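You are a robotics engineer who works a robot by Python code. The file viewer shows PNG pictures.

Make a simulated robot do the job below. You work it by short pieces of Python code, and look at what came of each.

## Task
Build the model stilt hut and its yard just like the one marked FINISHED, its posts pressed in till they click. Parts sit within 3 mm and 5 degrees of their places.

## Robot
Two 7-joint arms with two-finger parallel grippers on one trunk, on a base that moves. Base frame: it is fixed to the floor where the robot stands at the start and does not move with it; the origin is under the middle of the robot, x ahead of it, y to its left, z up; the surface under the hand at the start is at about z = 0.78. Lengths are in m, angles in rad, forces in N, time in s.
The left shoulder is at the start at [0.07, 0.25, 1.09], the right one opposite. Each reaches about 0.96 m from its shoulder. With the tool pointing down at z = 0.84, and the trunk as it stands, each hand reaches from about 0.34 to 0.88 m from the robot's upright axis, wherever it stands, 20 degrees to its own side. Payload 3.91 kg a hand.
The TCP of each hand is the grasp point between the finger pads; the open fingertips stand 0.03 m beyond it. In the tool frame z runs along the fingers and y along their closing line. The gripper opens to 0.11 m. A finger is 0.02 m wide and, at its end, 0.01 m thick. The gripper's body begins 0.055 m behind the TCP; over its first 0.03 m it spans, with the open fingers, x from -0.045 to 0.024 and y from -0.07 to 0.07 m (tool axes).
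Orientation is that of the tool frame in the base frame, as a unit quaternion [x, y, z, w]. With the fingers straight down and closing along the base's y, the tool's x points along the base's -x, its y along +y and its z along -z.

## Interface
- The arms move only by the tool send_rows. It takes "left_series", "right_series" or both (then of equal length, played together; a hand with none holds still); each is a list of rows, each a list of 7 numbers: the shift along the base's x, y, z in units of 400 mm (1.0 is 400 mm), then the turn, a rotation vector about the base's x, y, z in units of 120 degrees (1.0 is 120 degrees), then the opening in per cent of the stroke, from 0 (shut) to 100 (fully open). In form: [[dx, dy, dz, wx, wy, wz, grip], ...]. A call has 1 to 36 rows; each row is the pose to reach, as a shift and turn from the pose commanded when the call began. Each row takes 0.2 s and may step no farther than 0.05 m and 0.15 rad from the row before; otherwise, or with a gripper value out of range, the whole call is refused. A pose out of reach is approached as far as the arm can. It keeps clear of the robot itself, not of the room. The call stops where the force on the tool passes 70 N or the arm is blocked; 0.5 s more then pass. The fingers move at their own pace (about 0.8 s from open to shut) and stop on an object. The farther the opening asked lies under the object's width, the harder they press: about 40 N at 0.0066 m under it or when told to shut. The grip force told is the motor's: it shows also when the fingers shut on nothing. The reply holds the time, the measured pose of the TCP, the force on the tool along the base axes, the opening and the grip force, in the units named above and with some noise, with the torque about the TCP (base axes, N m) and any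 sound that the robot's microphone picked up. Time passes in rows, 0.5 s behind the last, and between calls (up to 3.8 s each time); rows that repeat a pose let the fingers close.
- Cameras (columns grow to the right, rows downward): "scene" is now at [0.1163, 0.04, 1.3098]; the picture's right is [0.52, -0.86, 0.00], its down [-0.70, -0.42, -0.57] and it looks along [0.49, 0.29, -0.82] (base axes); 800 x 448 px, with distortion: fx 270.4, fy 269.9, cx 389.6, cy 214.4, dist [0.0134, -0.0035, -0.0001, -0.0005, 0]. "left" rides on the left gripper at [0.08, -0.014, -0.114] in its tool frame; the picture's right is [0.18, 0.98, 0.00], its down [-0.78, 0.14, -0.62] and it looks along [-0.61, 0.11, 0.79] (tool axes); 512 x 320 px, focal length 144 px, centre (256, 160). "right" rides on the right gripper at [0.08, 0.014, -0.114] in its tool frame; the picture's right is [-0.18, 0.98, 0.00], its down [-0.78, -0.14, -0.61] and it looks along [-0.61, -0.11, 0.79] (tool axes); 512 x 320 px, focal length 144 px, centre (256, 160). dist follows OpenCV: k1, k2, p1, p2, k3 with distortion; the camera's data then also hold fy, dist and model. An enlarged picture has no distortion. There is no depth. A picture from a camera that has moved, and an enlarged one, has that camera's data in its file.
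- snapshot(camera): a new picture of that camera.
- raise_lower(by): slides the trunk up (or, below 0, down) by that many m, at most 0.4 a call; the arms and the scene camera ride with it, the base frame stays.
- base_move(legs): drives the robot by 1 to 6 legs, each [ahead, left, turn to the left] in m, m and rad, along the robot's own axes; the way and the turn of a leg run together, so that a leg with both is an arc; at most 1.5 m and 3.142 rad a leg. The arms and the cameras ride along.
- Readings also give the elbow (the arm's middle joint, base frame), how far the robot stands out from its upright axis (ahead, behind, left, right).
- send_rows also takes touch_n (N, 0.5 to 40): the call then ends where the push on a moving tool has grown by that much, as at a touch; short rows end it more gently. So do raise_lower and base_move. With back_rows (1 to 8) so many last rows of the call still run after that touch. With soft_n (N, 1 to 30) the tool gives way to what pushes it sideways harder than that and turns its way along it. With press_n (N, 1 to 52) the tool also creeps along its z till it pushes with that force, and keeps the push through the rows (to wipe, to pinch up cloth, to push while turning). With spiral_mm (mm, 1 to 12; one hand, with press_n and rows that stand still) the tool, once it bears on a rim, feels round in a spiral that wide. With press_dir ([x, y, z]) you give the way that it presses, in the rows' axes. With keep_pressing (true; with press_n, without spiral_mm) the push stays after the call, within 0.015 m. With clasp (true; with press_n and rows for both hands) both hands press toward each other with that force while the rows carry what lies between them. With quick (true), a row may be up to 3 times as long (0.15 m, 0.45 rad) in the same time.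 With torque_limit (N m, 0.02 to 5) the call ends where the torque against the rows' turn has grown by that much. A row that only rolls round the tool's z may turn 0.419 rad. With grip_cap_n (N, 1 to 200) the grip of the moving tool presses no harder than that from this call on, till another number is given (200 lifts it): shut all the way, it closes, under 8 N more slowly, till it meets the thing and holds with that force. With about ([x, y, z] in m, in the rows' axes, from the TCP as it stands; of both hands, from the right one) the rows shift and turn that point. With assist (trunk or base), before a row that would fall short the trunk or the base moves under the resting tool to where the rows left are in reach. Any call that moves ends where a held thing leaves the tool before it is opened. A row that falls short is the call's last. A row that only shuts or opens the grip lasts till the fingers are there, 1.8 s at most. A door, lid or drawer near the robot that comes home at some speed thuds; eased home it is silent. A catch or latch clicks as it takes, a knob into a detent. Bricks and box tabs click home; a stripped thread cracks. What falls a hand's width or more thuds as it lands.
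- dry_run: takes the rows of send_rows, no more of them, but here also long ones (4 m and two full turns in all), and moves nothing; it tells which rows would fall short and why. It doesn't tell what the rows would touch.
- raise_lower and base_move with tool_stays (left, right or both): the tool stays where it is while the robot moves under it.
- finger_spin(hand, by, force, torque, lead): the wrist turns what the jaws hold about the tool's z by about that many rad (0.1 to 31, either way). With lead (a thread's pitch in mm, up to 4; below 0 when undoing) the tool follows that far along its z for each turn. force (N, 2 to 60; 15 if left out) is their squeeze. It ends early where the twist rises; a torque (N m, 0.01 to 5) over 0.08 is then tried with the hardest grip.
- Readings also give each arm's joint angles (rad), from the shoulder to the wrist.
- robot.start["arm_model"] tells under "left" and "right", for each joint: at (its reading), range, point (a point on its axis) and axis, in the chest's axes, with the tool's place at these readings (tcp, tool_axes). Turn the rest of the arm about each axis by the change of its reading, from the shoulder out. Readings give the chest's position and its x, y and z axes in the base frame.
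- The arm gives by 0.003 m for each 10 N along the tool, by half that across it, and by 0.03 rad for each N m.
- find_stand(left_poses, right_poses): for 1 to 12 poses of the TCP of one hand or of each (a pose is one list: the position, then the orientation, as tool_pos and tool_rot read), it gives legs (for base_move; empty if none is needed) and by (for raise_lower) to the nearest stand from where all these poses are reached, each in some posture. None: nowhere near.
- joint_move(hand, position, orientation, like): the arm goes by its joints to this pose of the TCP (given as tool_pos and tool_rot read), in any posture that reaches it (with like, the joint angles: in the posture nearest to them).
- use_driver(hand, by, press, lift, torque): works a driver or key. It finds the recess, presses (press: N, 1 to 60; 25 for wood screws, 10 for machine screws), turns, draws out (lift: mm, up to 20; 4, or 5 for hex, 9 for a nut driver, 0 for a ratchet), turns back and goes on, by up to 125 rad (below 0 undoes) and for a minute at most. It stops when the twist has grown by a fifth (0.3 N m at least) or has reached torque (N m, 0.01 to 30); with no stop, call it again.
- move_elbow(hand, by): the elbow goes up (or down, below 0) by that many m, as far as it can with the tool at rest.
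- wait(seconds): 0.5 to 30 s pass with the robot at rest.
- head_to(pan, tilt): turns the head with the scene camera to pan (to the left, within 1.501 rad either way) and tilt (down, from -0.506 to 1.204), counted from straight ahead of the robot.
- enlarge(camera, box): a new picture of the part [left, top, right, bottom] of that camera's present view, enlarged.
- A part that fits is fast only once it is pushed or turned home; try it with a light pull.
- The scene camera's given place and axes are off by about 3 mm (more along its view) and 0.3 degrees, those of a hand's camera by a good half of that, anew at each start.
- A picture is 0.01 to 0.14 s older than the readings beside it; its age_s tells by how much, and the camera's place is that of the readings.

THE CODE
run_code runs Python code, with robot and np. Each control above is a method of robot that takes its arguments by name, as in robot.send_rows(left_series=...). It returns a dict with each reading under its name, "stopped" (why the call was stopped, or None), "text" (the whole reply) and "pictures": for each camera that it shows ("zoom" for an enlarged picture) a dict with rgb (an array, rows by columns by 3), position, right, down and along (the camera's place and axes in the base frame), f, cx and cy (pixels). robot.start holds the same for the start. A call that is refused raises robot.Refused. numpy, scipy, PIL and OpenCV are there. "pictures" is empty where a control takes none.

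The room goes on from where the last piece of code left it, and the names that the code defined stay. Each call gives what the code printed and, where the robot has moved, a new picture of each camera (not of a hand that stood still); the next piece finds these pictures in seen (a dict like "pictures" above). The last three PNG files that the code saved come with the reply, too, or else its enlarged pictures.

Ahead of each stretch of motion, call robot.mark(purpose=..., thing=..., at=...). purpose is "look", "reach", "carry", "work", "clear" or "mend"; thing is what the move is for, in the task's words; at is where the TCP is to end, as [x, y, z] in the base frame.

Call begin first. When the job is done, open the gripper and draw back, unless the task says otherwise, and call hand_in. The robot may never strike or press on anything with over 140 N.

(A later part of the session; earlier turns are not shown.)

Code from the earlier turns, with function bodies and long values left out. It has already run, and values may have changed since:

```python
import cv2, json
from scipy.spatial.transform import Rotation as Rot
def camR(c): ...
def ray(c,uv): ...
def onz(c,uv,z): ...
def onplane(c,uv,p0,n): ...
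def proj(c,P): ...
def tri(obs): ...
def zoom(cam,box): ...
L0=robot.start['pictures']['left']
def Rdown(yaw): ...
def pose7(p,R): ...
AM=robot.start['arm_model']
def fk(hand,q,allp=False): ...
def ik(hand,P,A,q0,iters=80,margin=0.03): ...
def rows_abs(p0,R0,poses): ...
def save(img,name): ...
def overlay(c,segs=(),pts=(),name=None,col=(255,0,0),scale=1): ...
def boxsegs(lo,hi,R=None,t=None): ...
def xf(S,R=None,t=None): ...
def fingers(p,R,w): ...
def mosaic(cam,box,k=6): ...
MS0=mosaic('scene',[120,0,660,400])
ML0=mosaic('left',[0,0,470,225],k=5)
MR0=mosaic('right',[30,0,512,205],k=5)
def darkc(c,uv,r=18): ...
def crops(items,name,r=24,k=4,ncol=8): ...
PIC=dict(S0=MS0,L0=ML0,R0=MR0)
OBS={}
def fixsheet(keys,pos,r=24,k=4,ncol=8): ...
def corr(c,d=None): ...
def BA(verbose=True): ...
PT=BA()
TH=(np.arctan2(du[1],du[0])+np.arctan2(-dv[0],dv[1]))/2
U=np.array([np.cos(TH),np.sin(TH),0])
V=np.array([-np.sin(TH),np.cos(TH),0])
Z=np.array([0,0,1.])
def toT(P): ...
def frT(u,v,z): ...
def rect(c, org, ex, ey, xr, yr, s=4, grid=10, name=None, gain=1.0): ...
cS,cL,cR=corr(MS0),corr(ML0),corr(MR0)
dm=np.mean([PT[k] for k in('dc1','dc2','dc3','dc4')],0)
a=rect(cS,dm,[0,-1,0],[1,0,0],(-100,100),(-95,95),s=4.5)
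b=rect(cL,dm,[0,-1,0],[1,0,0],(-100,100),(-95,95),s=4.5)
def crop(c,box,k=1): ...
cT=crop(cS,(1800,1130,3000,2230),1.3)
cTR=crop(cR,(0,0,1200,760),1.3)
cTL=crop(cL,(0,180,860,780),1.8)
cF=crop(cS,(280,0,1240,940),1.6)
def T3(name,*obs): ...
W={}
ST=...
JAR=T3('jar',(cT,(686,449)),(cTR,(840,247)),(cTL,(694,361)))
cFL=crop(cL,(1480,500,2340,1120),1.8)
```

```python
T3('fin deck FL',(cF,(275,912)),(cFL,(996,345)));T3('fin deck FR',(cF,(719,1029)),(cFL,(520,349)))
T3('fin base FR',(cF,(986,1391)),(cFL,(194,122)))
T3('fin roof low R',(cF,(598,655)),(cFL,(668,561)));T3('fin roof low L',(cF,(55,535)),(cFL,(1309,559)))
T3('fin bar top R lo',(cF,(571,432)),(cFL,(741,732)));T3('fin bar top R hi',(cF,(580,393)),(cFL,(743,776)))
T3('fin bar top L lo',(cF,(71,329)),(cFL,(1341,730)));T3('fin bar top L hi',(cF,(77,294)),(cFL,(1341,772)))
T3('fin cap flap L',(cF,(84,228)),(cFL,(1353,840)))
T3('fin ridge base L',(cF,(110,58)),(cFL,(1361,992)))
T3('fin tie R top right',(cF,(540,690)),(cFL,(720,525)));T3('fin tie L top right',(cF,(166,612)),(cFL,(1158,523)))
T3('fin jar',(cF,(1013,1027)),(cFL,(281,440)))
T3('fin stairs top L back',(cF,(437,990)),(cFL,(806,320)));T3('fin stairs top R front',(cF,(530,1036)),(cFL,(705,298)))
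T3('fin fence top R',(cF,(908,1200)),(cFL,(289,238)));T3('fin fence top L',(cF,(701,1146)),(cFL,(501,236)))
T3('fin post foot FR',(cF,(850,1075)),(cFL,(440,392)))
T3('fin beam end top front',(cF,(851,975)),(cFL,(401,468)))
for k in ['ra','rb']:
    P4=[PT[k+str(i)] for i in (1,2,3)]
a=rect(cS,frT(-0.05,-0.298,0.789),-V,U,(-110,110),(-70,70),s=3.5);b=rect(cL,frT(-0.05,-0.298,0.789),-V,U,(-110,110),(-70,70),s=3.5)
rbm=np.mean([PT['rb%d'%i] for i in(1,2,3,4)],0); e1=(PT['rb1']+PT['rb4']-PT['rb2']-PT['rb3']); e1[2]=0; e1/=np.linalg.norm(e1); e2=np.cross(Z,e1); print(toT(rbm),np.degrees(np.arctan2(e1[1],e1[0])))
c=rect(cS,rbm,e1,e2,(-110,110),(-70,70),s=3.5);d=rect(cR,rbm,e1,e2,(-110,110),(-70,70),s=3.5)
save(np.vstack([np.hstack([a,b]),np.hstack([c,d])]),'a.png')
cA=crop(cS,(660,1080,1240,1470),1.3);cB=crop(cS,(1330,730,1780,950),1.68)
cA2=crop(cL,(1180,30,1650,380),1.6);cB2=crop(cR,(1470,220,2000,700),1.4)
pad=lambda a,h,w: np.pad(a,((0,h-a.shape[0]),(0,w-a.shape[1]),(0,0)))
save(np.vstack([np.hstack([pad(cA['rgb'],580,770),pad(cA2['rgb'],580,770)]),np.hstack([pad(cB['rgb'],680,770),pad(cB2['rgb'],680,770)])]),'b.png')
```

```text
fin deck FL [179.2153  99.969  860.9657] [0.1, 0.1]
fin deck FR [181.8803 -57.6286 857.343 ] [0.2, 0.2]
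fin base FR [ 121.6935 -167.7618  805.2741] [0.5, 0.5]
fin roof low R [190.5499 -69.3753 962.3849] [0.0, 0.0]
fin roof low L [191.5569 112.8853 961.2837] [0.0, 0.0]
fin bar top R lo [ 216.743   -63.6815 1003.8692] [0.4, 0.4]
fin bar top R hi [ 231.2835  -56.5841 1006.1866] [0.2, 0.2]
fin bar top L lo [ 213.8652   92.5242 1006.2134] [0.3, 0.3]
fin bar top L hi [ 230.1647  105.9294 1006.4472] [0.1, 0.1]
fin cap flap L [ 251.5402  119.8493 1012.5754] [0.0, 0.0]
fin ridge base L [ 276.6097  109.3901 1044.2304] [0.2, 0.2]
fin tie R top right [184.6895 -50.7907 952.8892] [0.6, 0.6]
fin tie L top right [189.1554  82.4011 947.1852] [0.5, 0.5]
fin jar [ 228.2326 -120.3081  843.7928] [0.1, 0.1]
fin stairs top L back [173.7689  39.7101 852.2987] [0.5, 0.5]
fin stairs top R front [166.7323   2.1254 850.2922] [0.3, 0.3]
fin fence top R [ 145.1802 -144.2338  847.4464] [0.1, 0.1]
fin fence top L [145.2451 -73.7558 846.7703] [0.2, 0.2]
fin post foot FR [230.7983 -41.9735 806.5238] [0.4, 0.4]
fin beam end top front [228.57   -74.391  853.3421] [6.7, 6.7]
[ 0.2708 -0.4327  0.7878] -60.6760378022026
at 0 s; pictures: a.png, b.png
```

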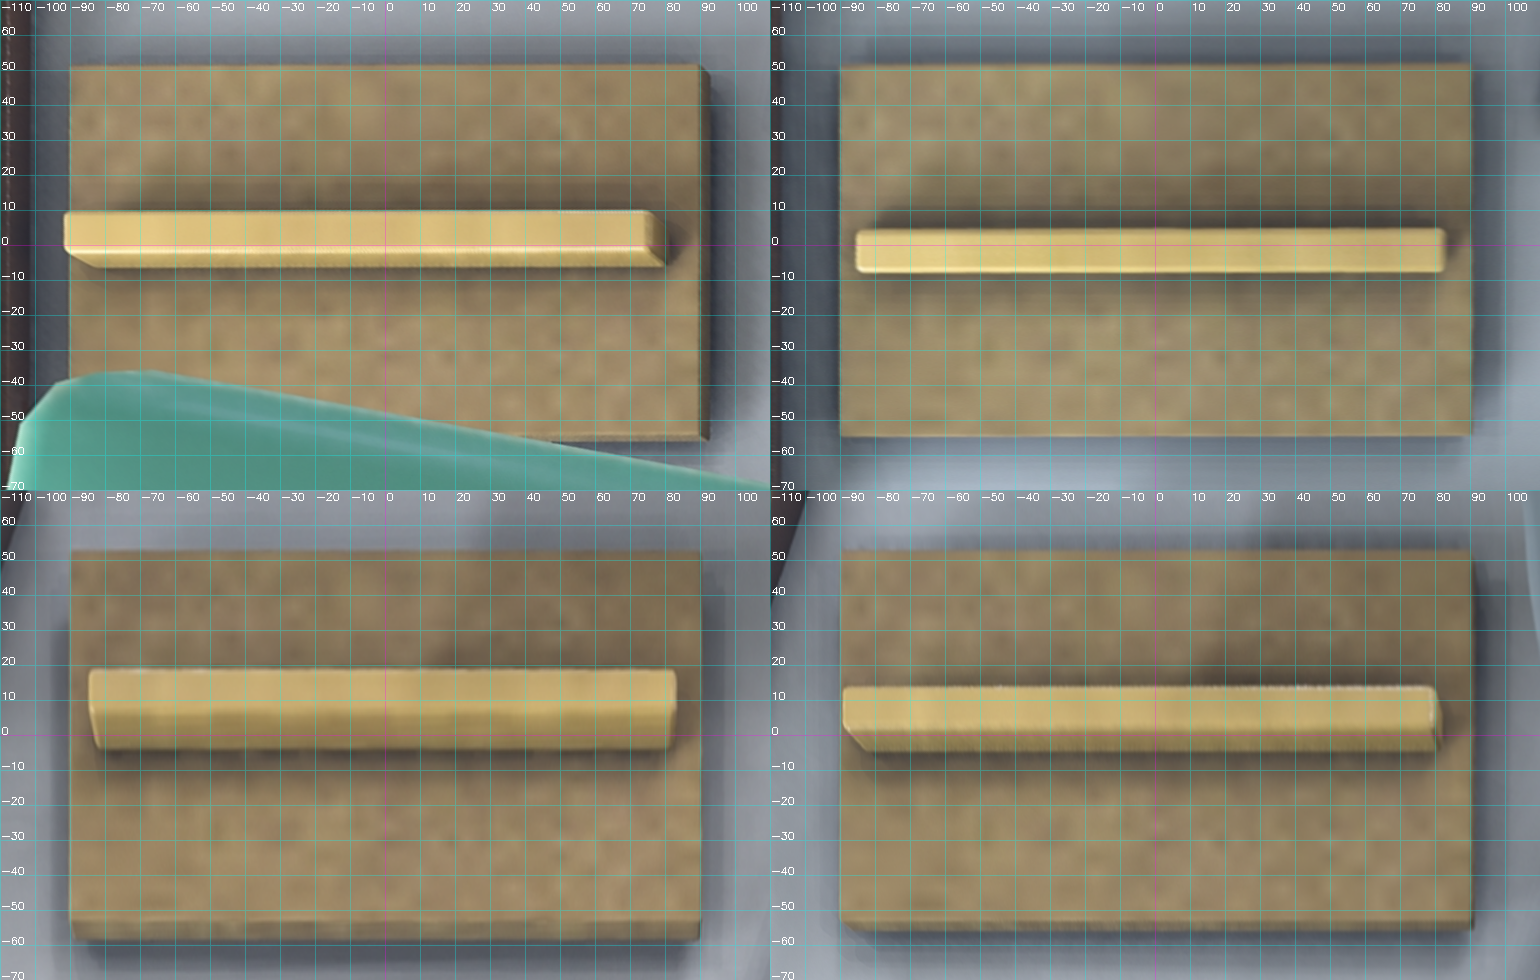

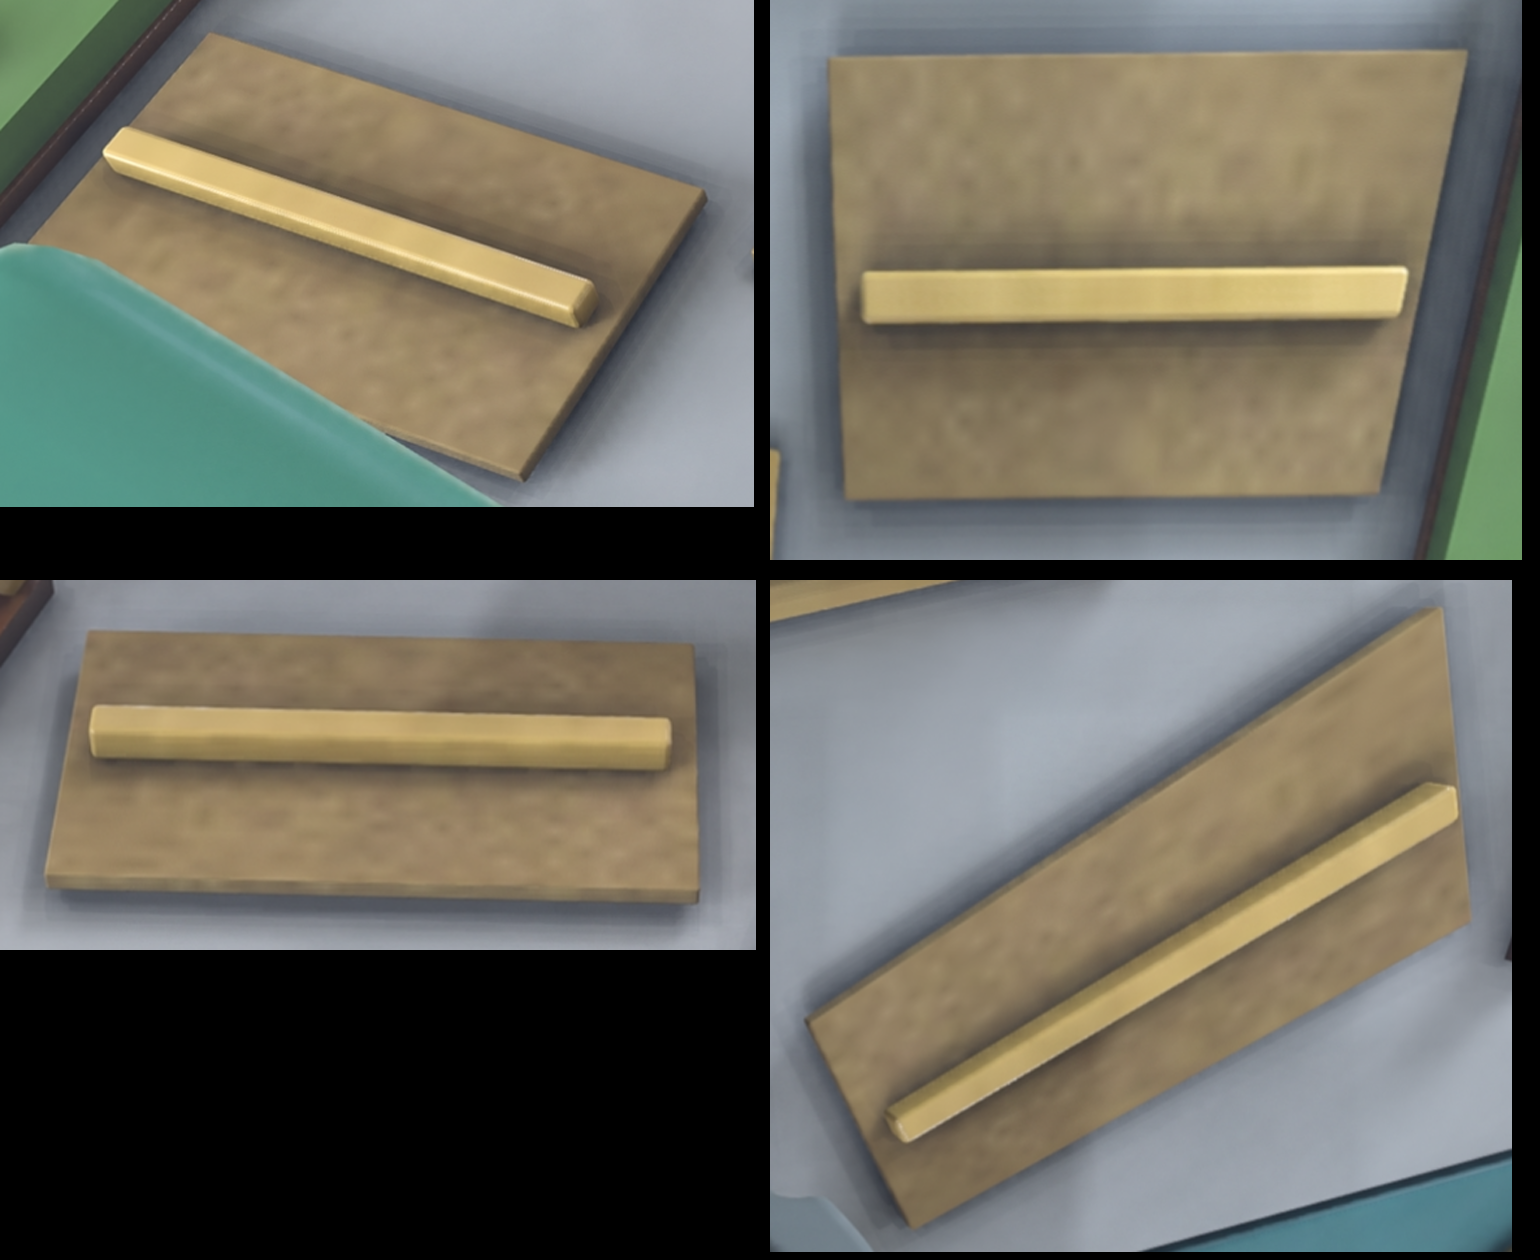

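```python
def RT(psi,tilt=0,about=None):
    R=Rdown(TH+np.radians(psi))
    if tilt: R=Rot.from_rotvec(np.radians(tilt)*np.array(about))*R
    return R
KP=dict(
post4=(frT(.255,-.858,.93),RT(0)),beam2=(frT(.35,-.75,.811),RT(90)),fence=(frT(-.13,-.93,.86),RT(90)),ridge=(frT(.158,-.892,.84),RT(90)),
door=(frT(.054,-.898,.99),RT(90)),
holeBL=(frT(.052,.062,.935),RT(0)),stairsP=(frT(-.122,0,.85),RT(0)),fenceP=(frT(-.135,-.125,.865),RT(90)),
wallL=(frT(0,.062,1.06),RT(0)),roofF=(frT(-.047-.025,0,1.03),RT(90,-40,V)),roofBk=(frT(.047+.025,0,1.03),RT(90,40,V)),cap=(frT(0,0,1.12),RT(90)))
print(KP['roofF'][1].as_matrix()[:,2]@U)
r=robot.find_stand(right_poses=[pose7(*v) for v in KP.values()]); print(r['text'])
r=robot.find_stand(left_poses=[pose7(*v) for v in KP.values()]); print(r['text'])
rng=np.random.default_rng(0)
def sols(hand,P,R,stand,dz,n=25):
    x,y,h=stand; Rb=Rot.from_euler('z',h); Pc=Rb.inv().apply(P-np.array([x,y,0]))-np.array([0.004,0.002,1.0906+dz]); A=(Rb.inv()*R).as_matrix()
    rg=np.array(AM[hand]['range']); out=[]
    for i in range(n):
        q,e=ik(hand,Pc,A,rg[:,0]+rng.random(7)*(rg[:,1]-rg[:,0]),iters=50)
        if e<1e-3: out.append((min((q-rg[:,0]).min(),(rg[:,1]-q).min()),q,fk(hand,q,True)[2][3]))
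    return sorted(out,key=lambda a:-a[0])
s=frT(-.425,-.25,0); stand=(s[0],s[1],TH+np.radians(20)); print(stand)
for k,(P,R) in KP.items():
    so=sols('right',P,R,stand,0.12)
    print(k,len(so),[(round(m,2),q.round(2),e.round(2)) for m,q,e in so[:2]])
```

```text
0.6427876096865393
legs: [[0.0, 0.45, 0.0], [0.0, 0.0, 0.524]]
by: 0.0
legs: [[0.15, 0.075, 0.0], [0.0, 0.0, -0.262]]
by: 0.2
(np.float64(-0.08191404338031524), np.float64(0.438638963131172), np.float64(0.5326445894182957))
post4 14 [(np.float64(0.66), array([ 1.14,  1.53, -1.37,  1.16,  1.65, -1.35, -0.04]), array([ 0.1 , -0.65, -0.01])), (np.float64(0.56), array([ 1.73,  0.51,  2.01,  1.16, -1.94, -1.17, -1.21]), array([ 0.4 , -0.46,  0.05]))]
beam2 8 [(np.float64(0.75), array([ 1.3 ,  1.14, -1.82,  0.85, -1.32,  1.13,  1.58]), array([ 0.24, -0.61, -0.06])), (np.float64(0.56), array([1.13, 0.34, 1.52, 0.85, 2.01, 1.45, 0.72]), array([ 0.4 , -0.4 , -0.16]))]
fence 18 [(np.float64(0.69), array([ 2.17,  0.97,  1.88,  1.78,  1.32,  0.73, -0.67]), array([ 0.24, -0.59,  0.11])), (np.float64(0.68), array([ 2.13,  0.97,  1.89,  1.78,  1.34,  0.75, -0.67]), array([ 0.25, -0.59,  0.11]))]
ridge 23 [(np.float64(0.89), array([ 0.82,  1.68, -1.45,  1.31,  1.84, -0.99, -1.67]), array([ 0.05, -0.65,  0.02])), (np.float64(0.88), array([ 0.73,  1.68, -1.37,  1.31,  1.85, -0.98, -1.67]), array([ 0.05, -0.65,  0.02]))]
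door 20 [(np.float64(0.72), array([ 2.11,  0.57,  1.85,  1.67,  1.1 ,  1.  , -0.11]), array([ 0.35, -0.48,  0.16])), (np.float64(0.46), array([ 0.74,  2.11, -1.32,  1.67, -1.19,  1.07,  1.44]), array([-0.06, -0.61,  0.14]))]
holeBL 10 [(np.float64(0.39), array([ 1.51, -0.01, -1.72,  1.37, -1.6 ,  1.42, -1.4 ]), array([ 0.47, -0.23, -0.03])), (np.float64(0.38), array([ 1.3 , -0.01, -1.46,  1.37, -1.85,  1.63, -1.44]), array([ 0.45, -0.23, -0.1 ]))]
stairsP 11 [(np.float64(0.4), array([ 1.24, -0.  , -1.74,  1.79,  1.21, -1.49,  2.18]), array([ 0.44, -0.23, -0.13])), (np.float64(0.39), array([ 1.1 ,  0.01, -1.62,  1.79, -2.04,  1.62, -1.02]), array([ 0.42, -0.24, -0.18]))]
fenceP 6 [(np.float64(0.34), array([ 1.35,  0.22, -1.87,  2.17,  1.19, -1.42,  0.79]), array([ 0.45, -0.32, -0.09])), (np.float64(0.33), array([ 1.08,  0.27, -1.64,  2.17, -2.07,  1.67, -2.47]), array([ 0.41, -0.34, -0.18]))]
wallL 6 [(np.float64(0.37), array([ 1.79, -0.03, -1.72,  1.5 ,  1.81, -1.43,  1.85]), array([ 0.46, -0.22,  0.09])), (np.float64(0.33), array([ 1.93, -0.07, -1.89,  1.5 ,  1.98, -1.28,  1.8 ]), array([ 0.44, -0.21,  0.14]))]
roofF 4 [(np.float64(0.21), array([ 1.87, -0.2 , -1.85,  1.94, -1.85,  1.69, -2.24]), array([ 0.44, -0.16,  0.11])), (np.float64(0.08), array([ 1.64, -0.15, -1.71,  1.94,  1.12, -1.93,  0.81]), array([ 0.46, -0.17,  0.03]))]
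roofBk 5 [(np.float64(0.16), array([ 1.71,  0.11, -1.92,  1.2 , -0.63,  1.5 ,  2.84]), array([ 0.46, -0.28,  0.05])), (np.float64(0.07), array([ 1.6 ,  0.14, -1.72,  1.2 , -0.8 ,  1.58,  2.94]), array([ 0.47, -0.29,  0.01]))]
cap 15 [(np.float64(0.39), array([ 1.76,  0.12, -1.52,  1.68,  1.77, -1.62,  0.34]), array([ 0.46, -0.28,  0.08])), (np.float64(0.39), array([ 2.29, -0.02, -2.11,  1.68,  2.34, -1.09,  0.06]), array([ 0.37, -0.23,  0.26]))]
at 0 s; pictures: scene
```

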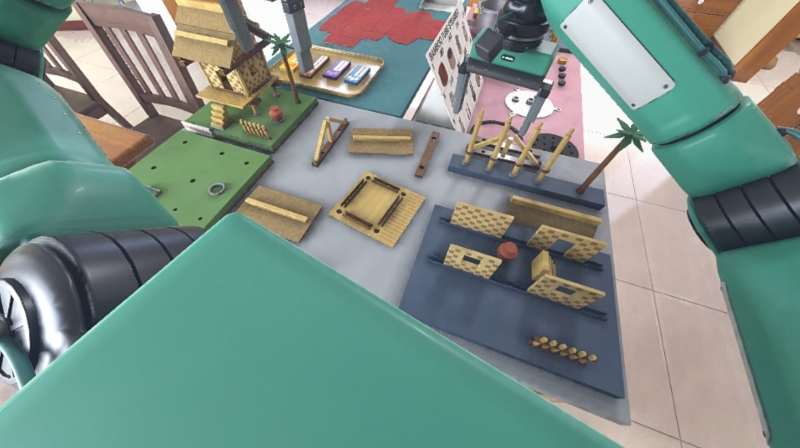

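```python
from scipy.spatial.transform import Slerp
LOG=[]; CUR={}
def upd(r):
    if 'right_tool_pos' in r:
        CUR.update({k:v for k,v in r.items() if k not in('pictures','text')}); LOG.append({k:v for k,v in r.items() if k!='pictures'})
    return r
upd(robot.start)
def tp(h='right'): return np.array(CUR[h+'_tool_pos'],float),Rot.from_quat(CUR[h+'_tool_rot'])
GRIP={'right':100.,'left':100.}
def gp(w): return float(np.clip(w/0.11*100,0,100))
def path(p0,R0,g0,wps,v=0.042,w=0.12,blend=0.05,acc=4,endslow=None):
    """wps: list of (p,R,g[,blend]); rounded corners, eased ends; returns list of (p,R,g)"""
    P=[np.array(p0,float)]+[np.array(a[0],float) for a in wps]; Rs=[R0]+[a[1] for a in wps]; G=[g0]+[a[2] for a in wps]
    B=[0]+[a[3] if len(a)>3 else blend for a in wps]
    rv=[np.zeros(3)]+[(R*R0.inv()).as_rotvec() for R in Rs[1:]]
    X=np.array([np.r_[p,r*v/w,g*1e-5] for p,r,g in zip(P,rv,G)])
    pts=[X[0]]
    for i in range(1,len(X)-1):
        a,b=X[i-1]-X[i],X[i+1]-X[i]; la,lb=np.linalg.norm(a),np.linalg.norm(b)
        if la<1e-9 or lb<1e-9: pts.append(X[i]); continue
        da=min(B[i],la*(0.5 if i>1 else 1)); db=min(B[i],lb*(0.5 if i<len(X)-2 else 1))
        A_,C_=X[i]+a/la*da,X[i]+b/lb*db
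        for t in np.linspace(0,1,15): pts.append((1-t)**2*A_+2*t*(1-t)*X[i]+t*t*C_)
    pts.append(X[-1]); pts=np.array(pts)
    d=np.diff(pts,axis=0); ds=np.maximum(np.maximum(np.linalg.norm(d[:,:3],axis=1),np.linalg.norm(d[:,3:6],axis=1)),1e-9); s=np.r_[0,np.cumsum(ds)]; L=s[-1]
    e=endslow or acc; n=1
    while True:
        k=np.arange(n); sp=np.minimum(1,np.minimum((k+1)/(acc+0.),(n-k)/(e+0.)))
        if sp.sum()*v>=L: break
        n+=1
    ss=np.cumsum(sp)/sp.sum()*L
    Y=np.array([np.interp(ss,s,pts[:,j]) for j in range(7)]).T
    return [(y[:3],Rot.from_rotvec(y[3:6]*w/v)*R0,float(np.clip(y[6]*1e5,0,100))) for y in Y]
def brief(r,h='right'):
    p,R=tp(h); zt=R.as_matrix()[:,2]; xt=R.as_matrix()[:,0]
    print('t',r['t'],'stopped',r['stopped'],'| T',(toT(p)*1000).round(1),'psi',round(np.degrees(np.arctan2(-xt@V,-xt@U)),2),'zdir',np.array([zt@U,zt@V,zt[2]]).round(4),'| F',r[h+'_contact_force'],'M',r[h+'_torque'],'w',r[h+'_width'],'gf',r[h+'_grip_force'])
    known=('t:','left_','right_','trunk travel','robot x','stands out','chest ','head pan')
    ex=[l for l in r['text'].split('\n') if not l.startswith(known)]
    print('   q',r[h+'_joint angles'],'elbow',(toT(np.array(r[h+'_elbow']))*1000).round(),ex)
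def send(poses,h='right',base=None,dry=False,**kw):
    p0,R0=base or tp(h); rows=rows_abs(p0,R0,poses)
    if dry: r=robot.dry_run(**{h+'_series':rows}); print(len(rows),'rows:',r['text']); return r
    r=upd(robot.send_rows(**{h+'_series':rows},**kw)); GRIP[h]=poses[-1][2]; brief(r,h); return r
def move(wps,h='right',dry=False,pre=(),post=(),v=0.042,w=0.12,acc=4,endslow=None,blend=0.05,**kw):
    p0,R0=tp(h); g0=pre[-1][2] if len(pre) else GRIP[h]
    ps=list(pre)+path(*( pre[-1][:2] if len(pre) else (p0,R0)),g0,wps,v=v,w=w,acc=acc,endslow=endslow,blend=blend)+list(post)
    return send(ps,h,dry=dry,**kw)
def mark(purpose,thing,at): robot.mark(purpose=purpose,thing=thing,at=[float(x) for x in at])
d=JAR-cS['position']; d[2]=0; d/=np.linalg.norm(d); ex=np.cross(d,Z)
a=rect(cS,[JAR[0],JAR[1],0.798],ex,Z,(-30,30),(-25,65),s=7)
d=JAR-cL['position']; d[2]=0; d/=np.linalg.norm(d); ex=np.cross(d,Z)
b=rect(cL,[JAR[0],JAR[1],0.798],ex,Z,(-30,30),(-25,65),s=7)
JF=frT(.2282,-.1203,0.805); d=JF-cS['position']; d[2]=0; d/=np.linalg.norm(d); ex=np.cross(d,Z)
c=rect(cS,JF,ex,Z,(-30,30),(-25,65),s=7)
save(np.hstack([a,b,c]),'a.png')
def face(c,ctr,ex,L,gain=1.): return rect(c,ctr,ex,Z,(-60,60),(-90,5),s=3.2,grid=0,gain=gain)
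r1=[face(cS,frT(.0507,-.7375,.878),-V,110),face(cS,frT(.0507,-.898,.878),-V,110),face(cS,frT(-.05,-.738,.878),-V,90),face(cS,frT(-.05,-.8985,.878),-V,90)]
r2=[face(cR,frT(.0567,-.7375,.878),V,110),face(cR,frT(.0567,-.898,.878),V,110),face(cS,frT(.281,-.045,.940),U,90,1.5),face(cR,frT(-.044,-.8985,.878),V,90)]
r3=[face(cS,frT(.226,.02,.940),-V,110),face(cL,frT(.226,.02,.940),-V,110),face(cL,frT(.281,-.045,.940),U,90,1.5),face(cL,frT(.0507,-.7375,.878),-V,110)]
save(np.vstack([np.hstack(r) for r in (r1,r2,r3)]),'b.png')
```

```text
at 0 s; pictures: a.png, b.png
```

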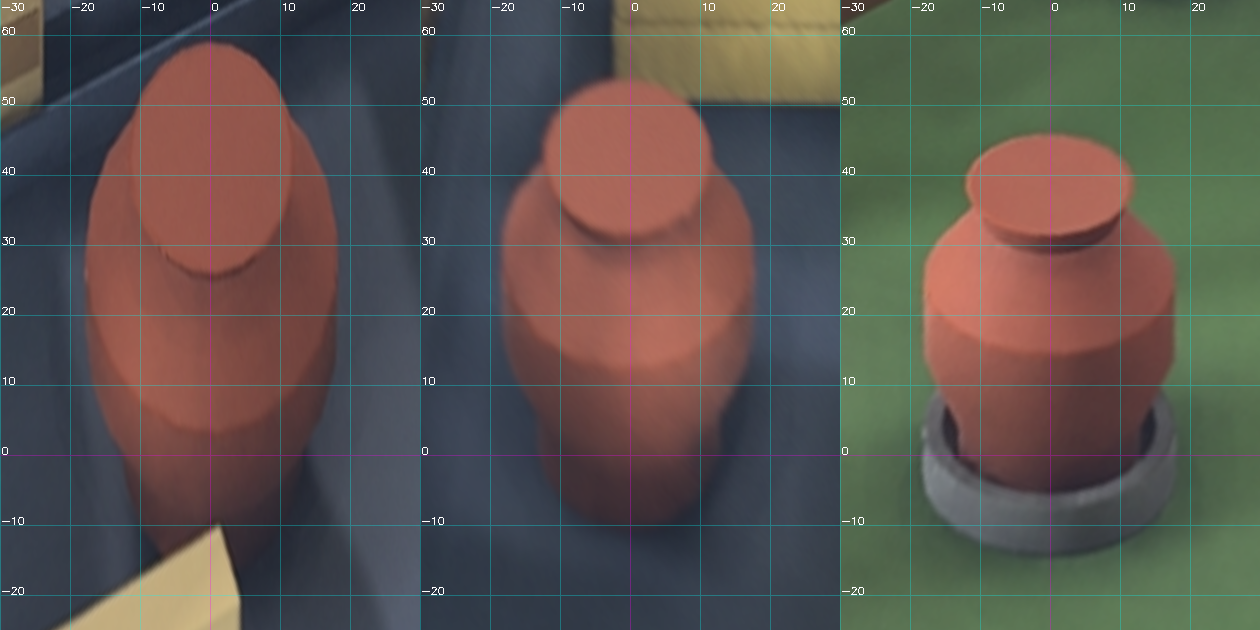

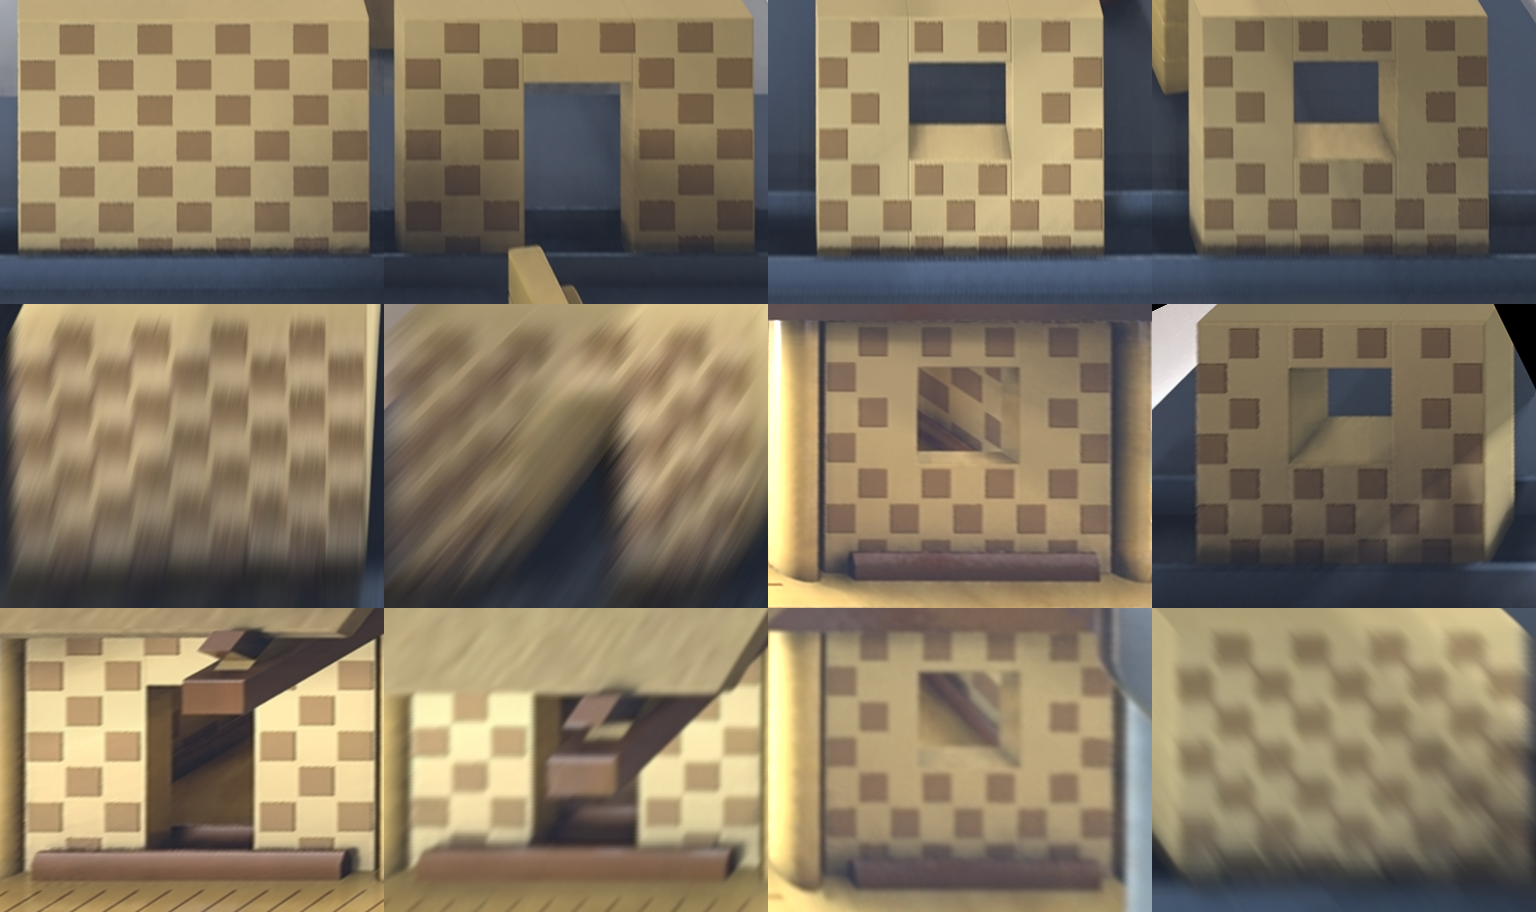

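```python
j=toT(JAR); tgt=frT(j[0],j[1],0.90)
wps=[(frT(j[0],j[1],0.965),RT(0),gp(.056)),(tgt,RT(0),gp(.056))]
r=move(wps,dry=True)
if 'short' not in r['text']:
    mark('reach','jar',frT(j[0],j[1],0.842))
    r=move(wps); print(r['text']); print(r['pictures'].keys())
    c=r['pictures']['right']; p,R=tp(); print(R.inv().apply(c['position']-p),'\n',camR(c)@R.as_matrix())
```

```text
9 rows: every row is in reach
t 3.5 stopped None | T [   9.2 -804.6  900.9] psi -0.31 zdir [ 0.0018 -0.0022 -1.    ] | F [0.0, 0.8, -0.1] M [0.0, -0.04, 0.0] w 0.0558 gf 0.1
   q [1.517, 0.429, -1.506, 2.056, 1.543, -1.63, 1.443] elbow [  -66. -1171.  1072.] ["right joints allow a turn about the tool's z of: [1.571, -4.363]"]
t: 3.5
left_tool_pos: [0.396, 0.4134, 1.1313]
left_tool_rot: [0.0, 1.0, -0.001, -0.001]
left_contact_force: [-0.8, -0.6, 0.3]
left_torque: [-0.02, 0.01, 0.01]
left_width: 0.11
left_grip_force: 0.1
left_joint angles: [2.297, 1.358, -1.681, 2.066, 2.018, -2.014, 0.803]
left_elbow: [0.1485, 0.6352, 1.1563]
right_tool_pos: [0.4462, -0.0274, 0.9009]
right_tool_rot: [-0.089, 0.996, -0.001, 0.001]
right_contact_force: [0.0, 0.8, -0.1]
right_torque: [0.0, -0.04, 0.0]
right_width: 0.0558
right_grip_force: 0.1
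right_joint angles: [1.517, 0.429, -1.506, 2.056, 1.543, -1.63, 1.443]
right_elbow: [0.4395, -0.4013, 1.0717]
right joints allow a turn about the tool's z of: [1.571, -4.363]
trunk travel left (down, up): [-0.525, 0.415]
robot x, y, heading: [-0.0008, 0.0015, -0.0]
stands out: [0.509, 0.29, 0.712, 0.463]
chest position: [0.003, 0.0005, 1.0892]
chest axes: [[1.0, 0.0, -0.0032], [0.0, 1.0, -0.0013], [0.0032, 0.0013, 1.0]]
head pan, tilt: [0.543, 0.96]
dict_keys([])
Traceback (most recent call last):
  File "code21", line 8, in <module>
    c=r['pictures']['right']; p,R=tp(); print(R.inv().apply(c['position']-p),'\n',camR(c)@R.as_matrix())
      ~~~~~~~~~~~~~^^^^^^^^^
KeyError: 'right'
at 4 s; pictures: scene, right
```

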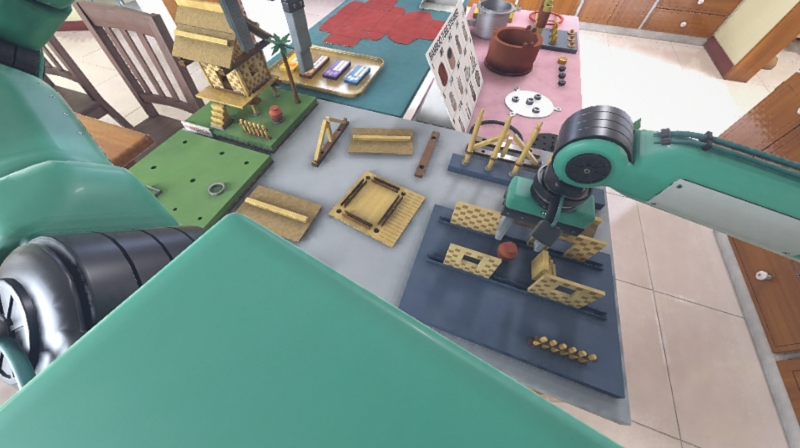

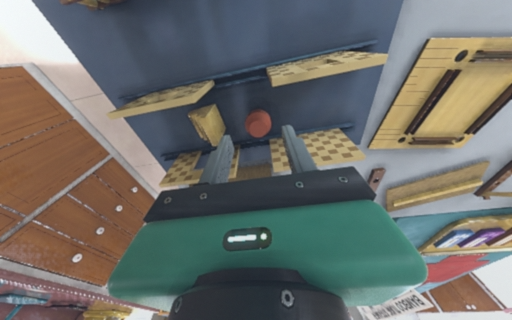

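```python
c=seen['right']; p,R=tp(); print(R.inv().apply(c['position']-p),'\n',camR(c)@R.as_matrix()); print(seen['scene']['position'],seen['scene']['along'],seen['scene']['right'])
MR1=mosaic('right',[50,0,512,210],k=4); MS1=mosaic('scene',[430,90,640,260])
T1=tp()
def circ(c,r,n=40,ex=(1,0,0),ey=(0,1,0)):
    t=np.linspace(0,2*np.pi,n+1); return np.array(c)+r*(np.cos(t)[:,None]*np.array(ex)+np.sin(t)[:,None]*np.array(ey))
cR1=corr(MR1)
segs=[circ(JAR,.0115),circ(JAR-[0,0,.014],.018)]+[[W[k][i] for i in(0,1,3,2,0)] for k in W]+[[PT['dc%d'%i] for i in(1,2,3,4,1)]]+fingers(*tp(),CUR['right_width'])
overlay(cR1,segs,ST,name='a.png')
overlay(corr(MS1),segs,ST,name='b.png')
```

```text
[ 0.0803  0.0139 -0.1126] 
 [[-0.1783  0.984  -0.0014]
 [-0.7768 -0.1417 -0.6136]
 [-0.604  -0.1083  0.7896]]
[0.1159 0.0391 1.309 ] [ 0.4883  0.2953 -0.8212] [ 0.5169 -0.8561 -0.0005]
at 4 s; pictures: a.png, b.png
```

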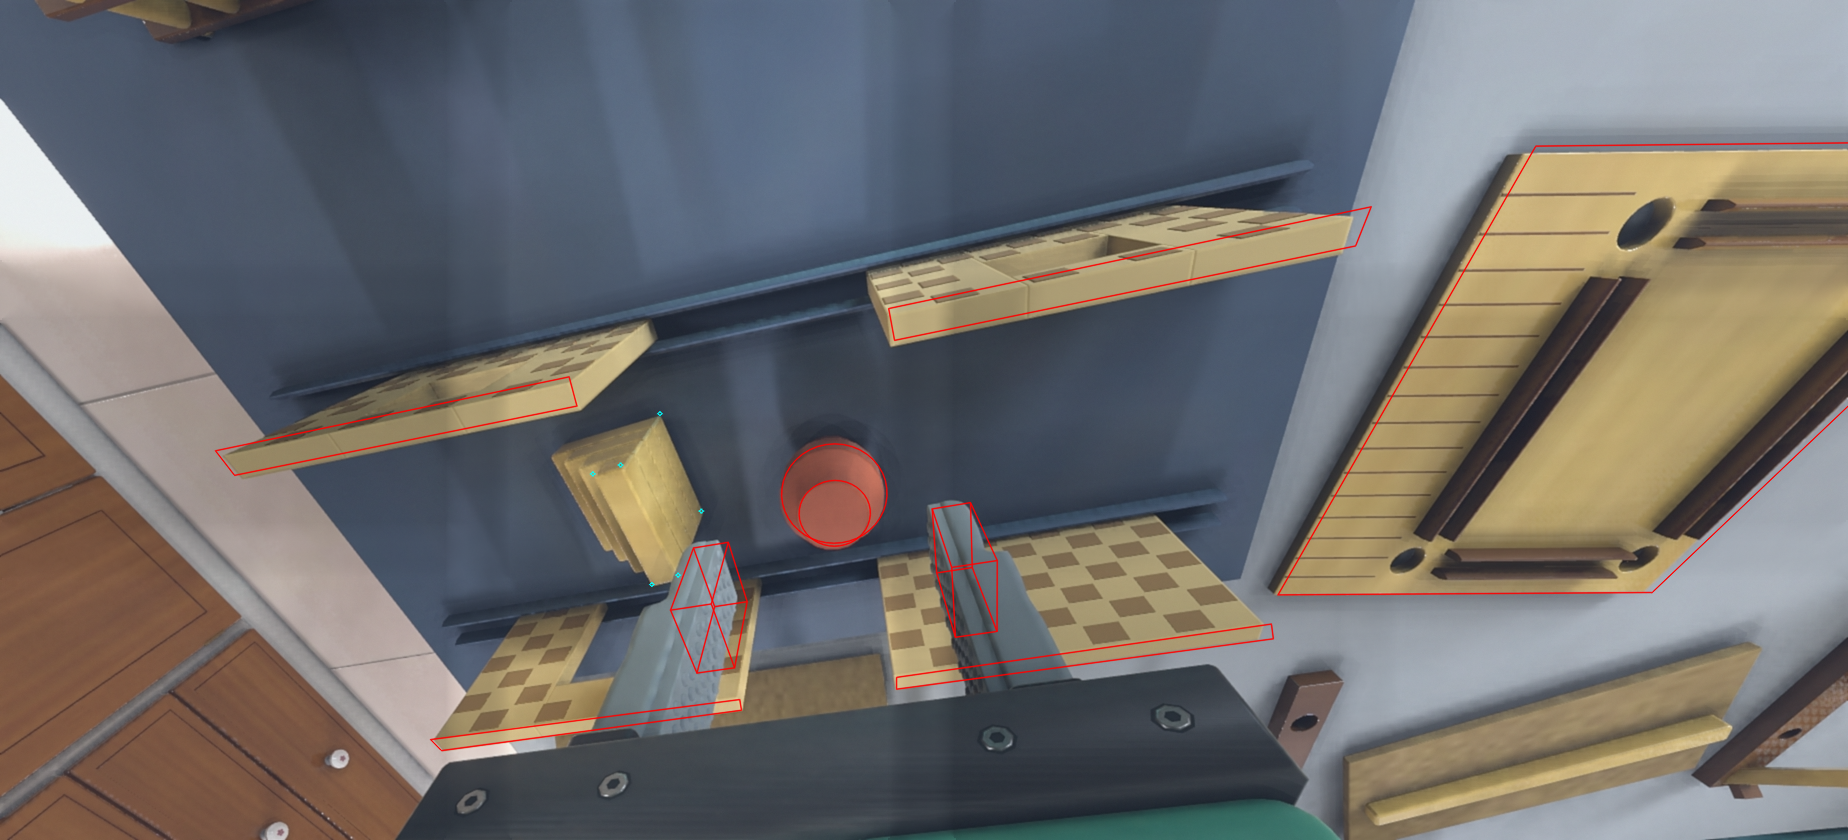

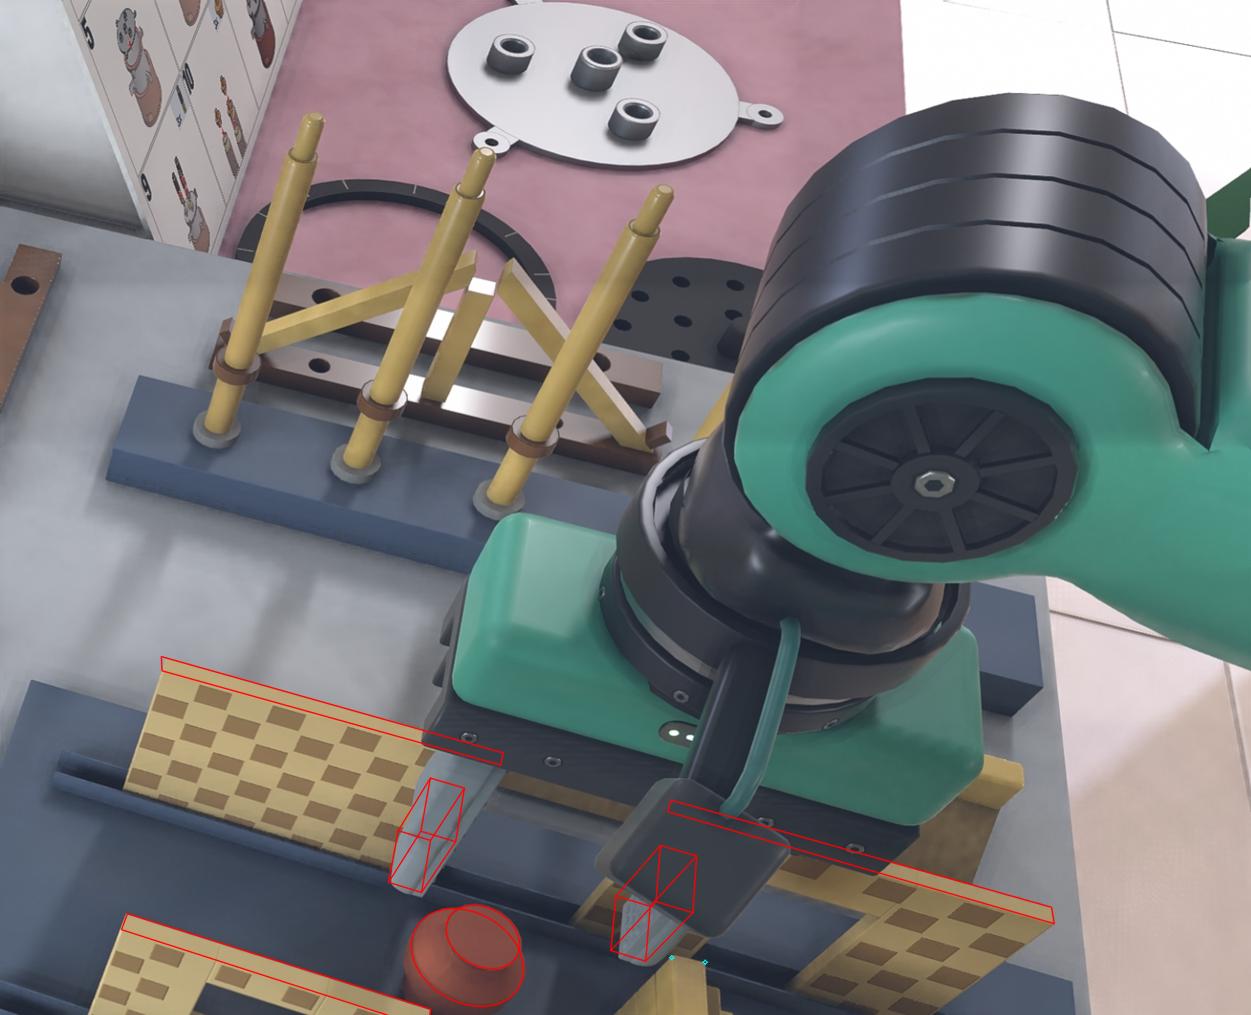

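```python
for i in range(2):
    c=robot.snapshot(camera='left')['pictures']['left']; print(c['position'],c['right'],c['along'],c['age_s'])
    c2=robot.snapshot(camera='right')['pictures']['right']; print(c2['position'],c2['right'],c2['along'],c2['age_s'])
print(L0['position'],L0['right'],L0['along'])
print(np.abs(c['rgb'].astype(float)-L0['rgb'])[:100,250:].mean())
for r in LOG:
    for h in('left','right'):
        P,A=fk(h,r[h+'_joint angles']); Ac=np.array(r['chest axes']).T
        print(h,(np.array(r['chest position'])+Ac@P-np.array(r[h+'_tool_pos']))*1000)
z=zoom('left',[300,0,385,53]); 
for k in('hFR','hBR','hP'):
    z=zoom('left',np.r_[proj(L0,PT[k])-[43,27],proj(L0,PT[k])+[43,27]]); uv=darkc(z,proj(z,PT[k]),r=40)
    print(k,(uv-[z['cx'],z['cy']])/z['f']*867,(OBS[(k,'L0')]-[ML0['cx'],ML0['cy']])/ML0['f']*867)
```

```text
[0.3153 0.3987 1.2464] [-0.1785  0.9839 -0.0027] [ 0.6037  0.1074 -0.79  ] 0.049
[ 0.3645 -0.0277  1.0133] [ 0.001   1.     -0.0004] [ 0.6154 -0.0009 -0.7883] 0.042
[0.3153 0.3987 1.2464] [-0.1785  0.9839 -0.0027] [ 0.6037  0.1074 -0.79  ] 0.049
[ 0.3645 -0.0277  1.0133] [ 0.001   1.     -0.0004] [ 0.6154 -0.0009 -0.7883] 0.042
[0.3149 0.3987 1.2464] [-0.1786  0.9839 -0.002 ] [ 0.6045  0.1081 -0.7893]
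7.901157760814249
left [-3.7048 -1.3143  3.3412]
right [-3.7544  0.8421  3.621 ]
left [-4.753  -3.3898  2.4178]
right [-4.4109 -2.3254  1.8899]
hFR [ 760.596  -708.3278] [ 759.4081 -708.186 ]
hBR [ 642.4711 -421.5005] [ 641.4029 -421.7905]
hP [ 469.4376 -436.6429] [ 468.5311 -436.8906]
at 4 s; pictures: 148_zoom.png, 149_zoom.png, 150_zoom.png
```

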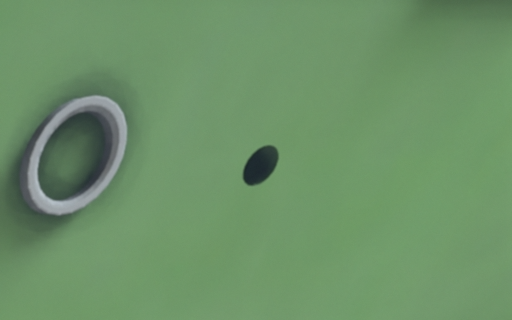

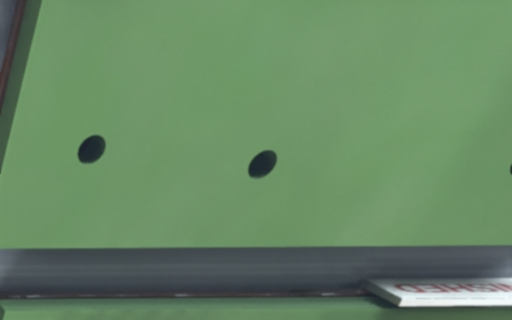

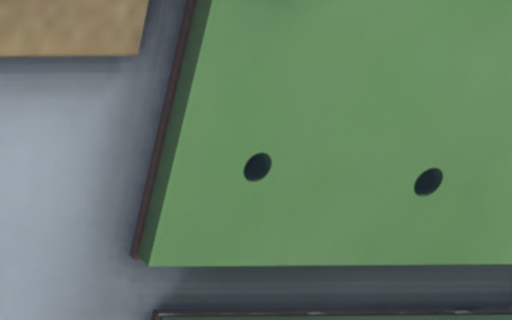

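```python
def uncrop(cc,c,uv): k=cc['f']/c['f']; return (np.array(uv,float)+0.5-[cc['cx'],cc['cy']])/k+[c['cx'],c['cy']]
PIC['R1']=MR1
more={'plain_fl':dict(S0=(273,88),R0=(1374,250),L0=(1131,569)),'plain_nl':dict(S0=(269,102),R0=(1338,204),L0=(1116,543)),'plain_nr':dict(S0=(709,226),R0=(922,421),L0=(716,550)),
'door_nr':dict(S0=(1429,433),R0=(454,668),L0=(132,553)),'winA_fl':dict(S0=(222,421),L0=(833,108)),'winA_fr':dict(S0=(616,546),L0=(441,112)),'winB_fl':dict(S0=(957,654),R0=(336,17),L0=(135,116)),'winB_fr':dict(S0=(1411,798),R0=(58,230))}
CC=dict(S0=(cT,MS0),R0=(cTR,MR0),L0=(cTL,ML0))
for k,d in more.items():
    for p,uv in d.items(): OBS[(k,p)]=uncrop(*CC[p],uv)
for k,uv in {'dc1':(1646,594),'dc2':(1283,595),'dc3':(1524,153),'plain_fl':(1263,641),'plain_nl':(1262,627),'plain_nr':(895,680),'door_nr':(437,742),'winA_fl':(1341,254),'winA_fr':(893,346),'winB_fl':(581,410),'winB_fr':(243,478),'w2':(895,691),'w3':(448,753),'rb1':(1349,763),'rb2':(1760,647)}.items(): OBS[(k,'R1')]=np.array(uv,float)
OBS[('hb1a','R1')]=darkc(MR1,(1305,722),r=20)
keys=[k for k in OBS if k[1]=='R1' or k[0] in more]
crops([(k[0]+k[1],PIC[k[1]],OBS[k]) for k in keys],'a.png')
```

```text
at 4 s; pictures: a.png
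```

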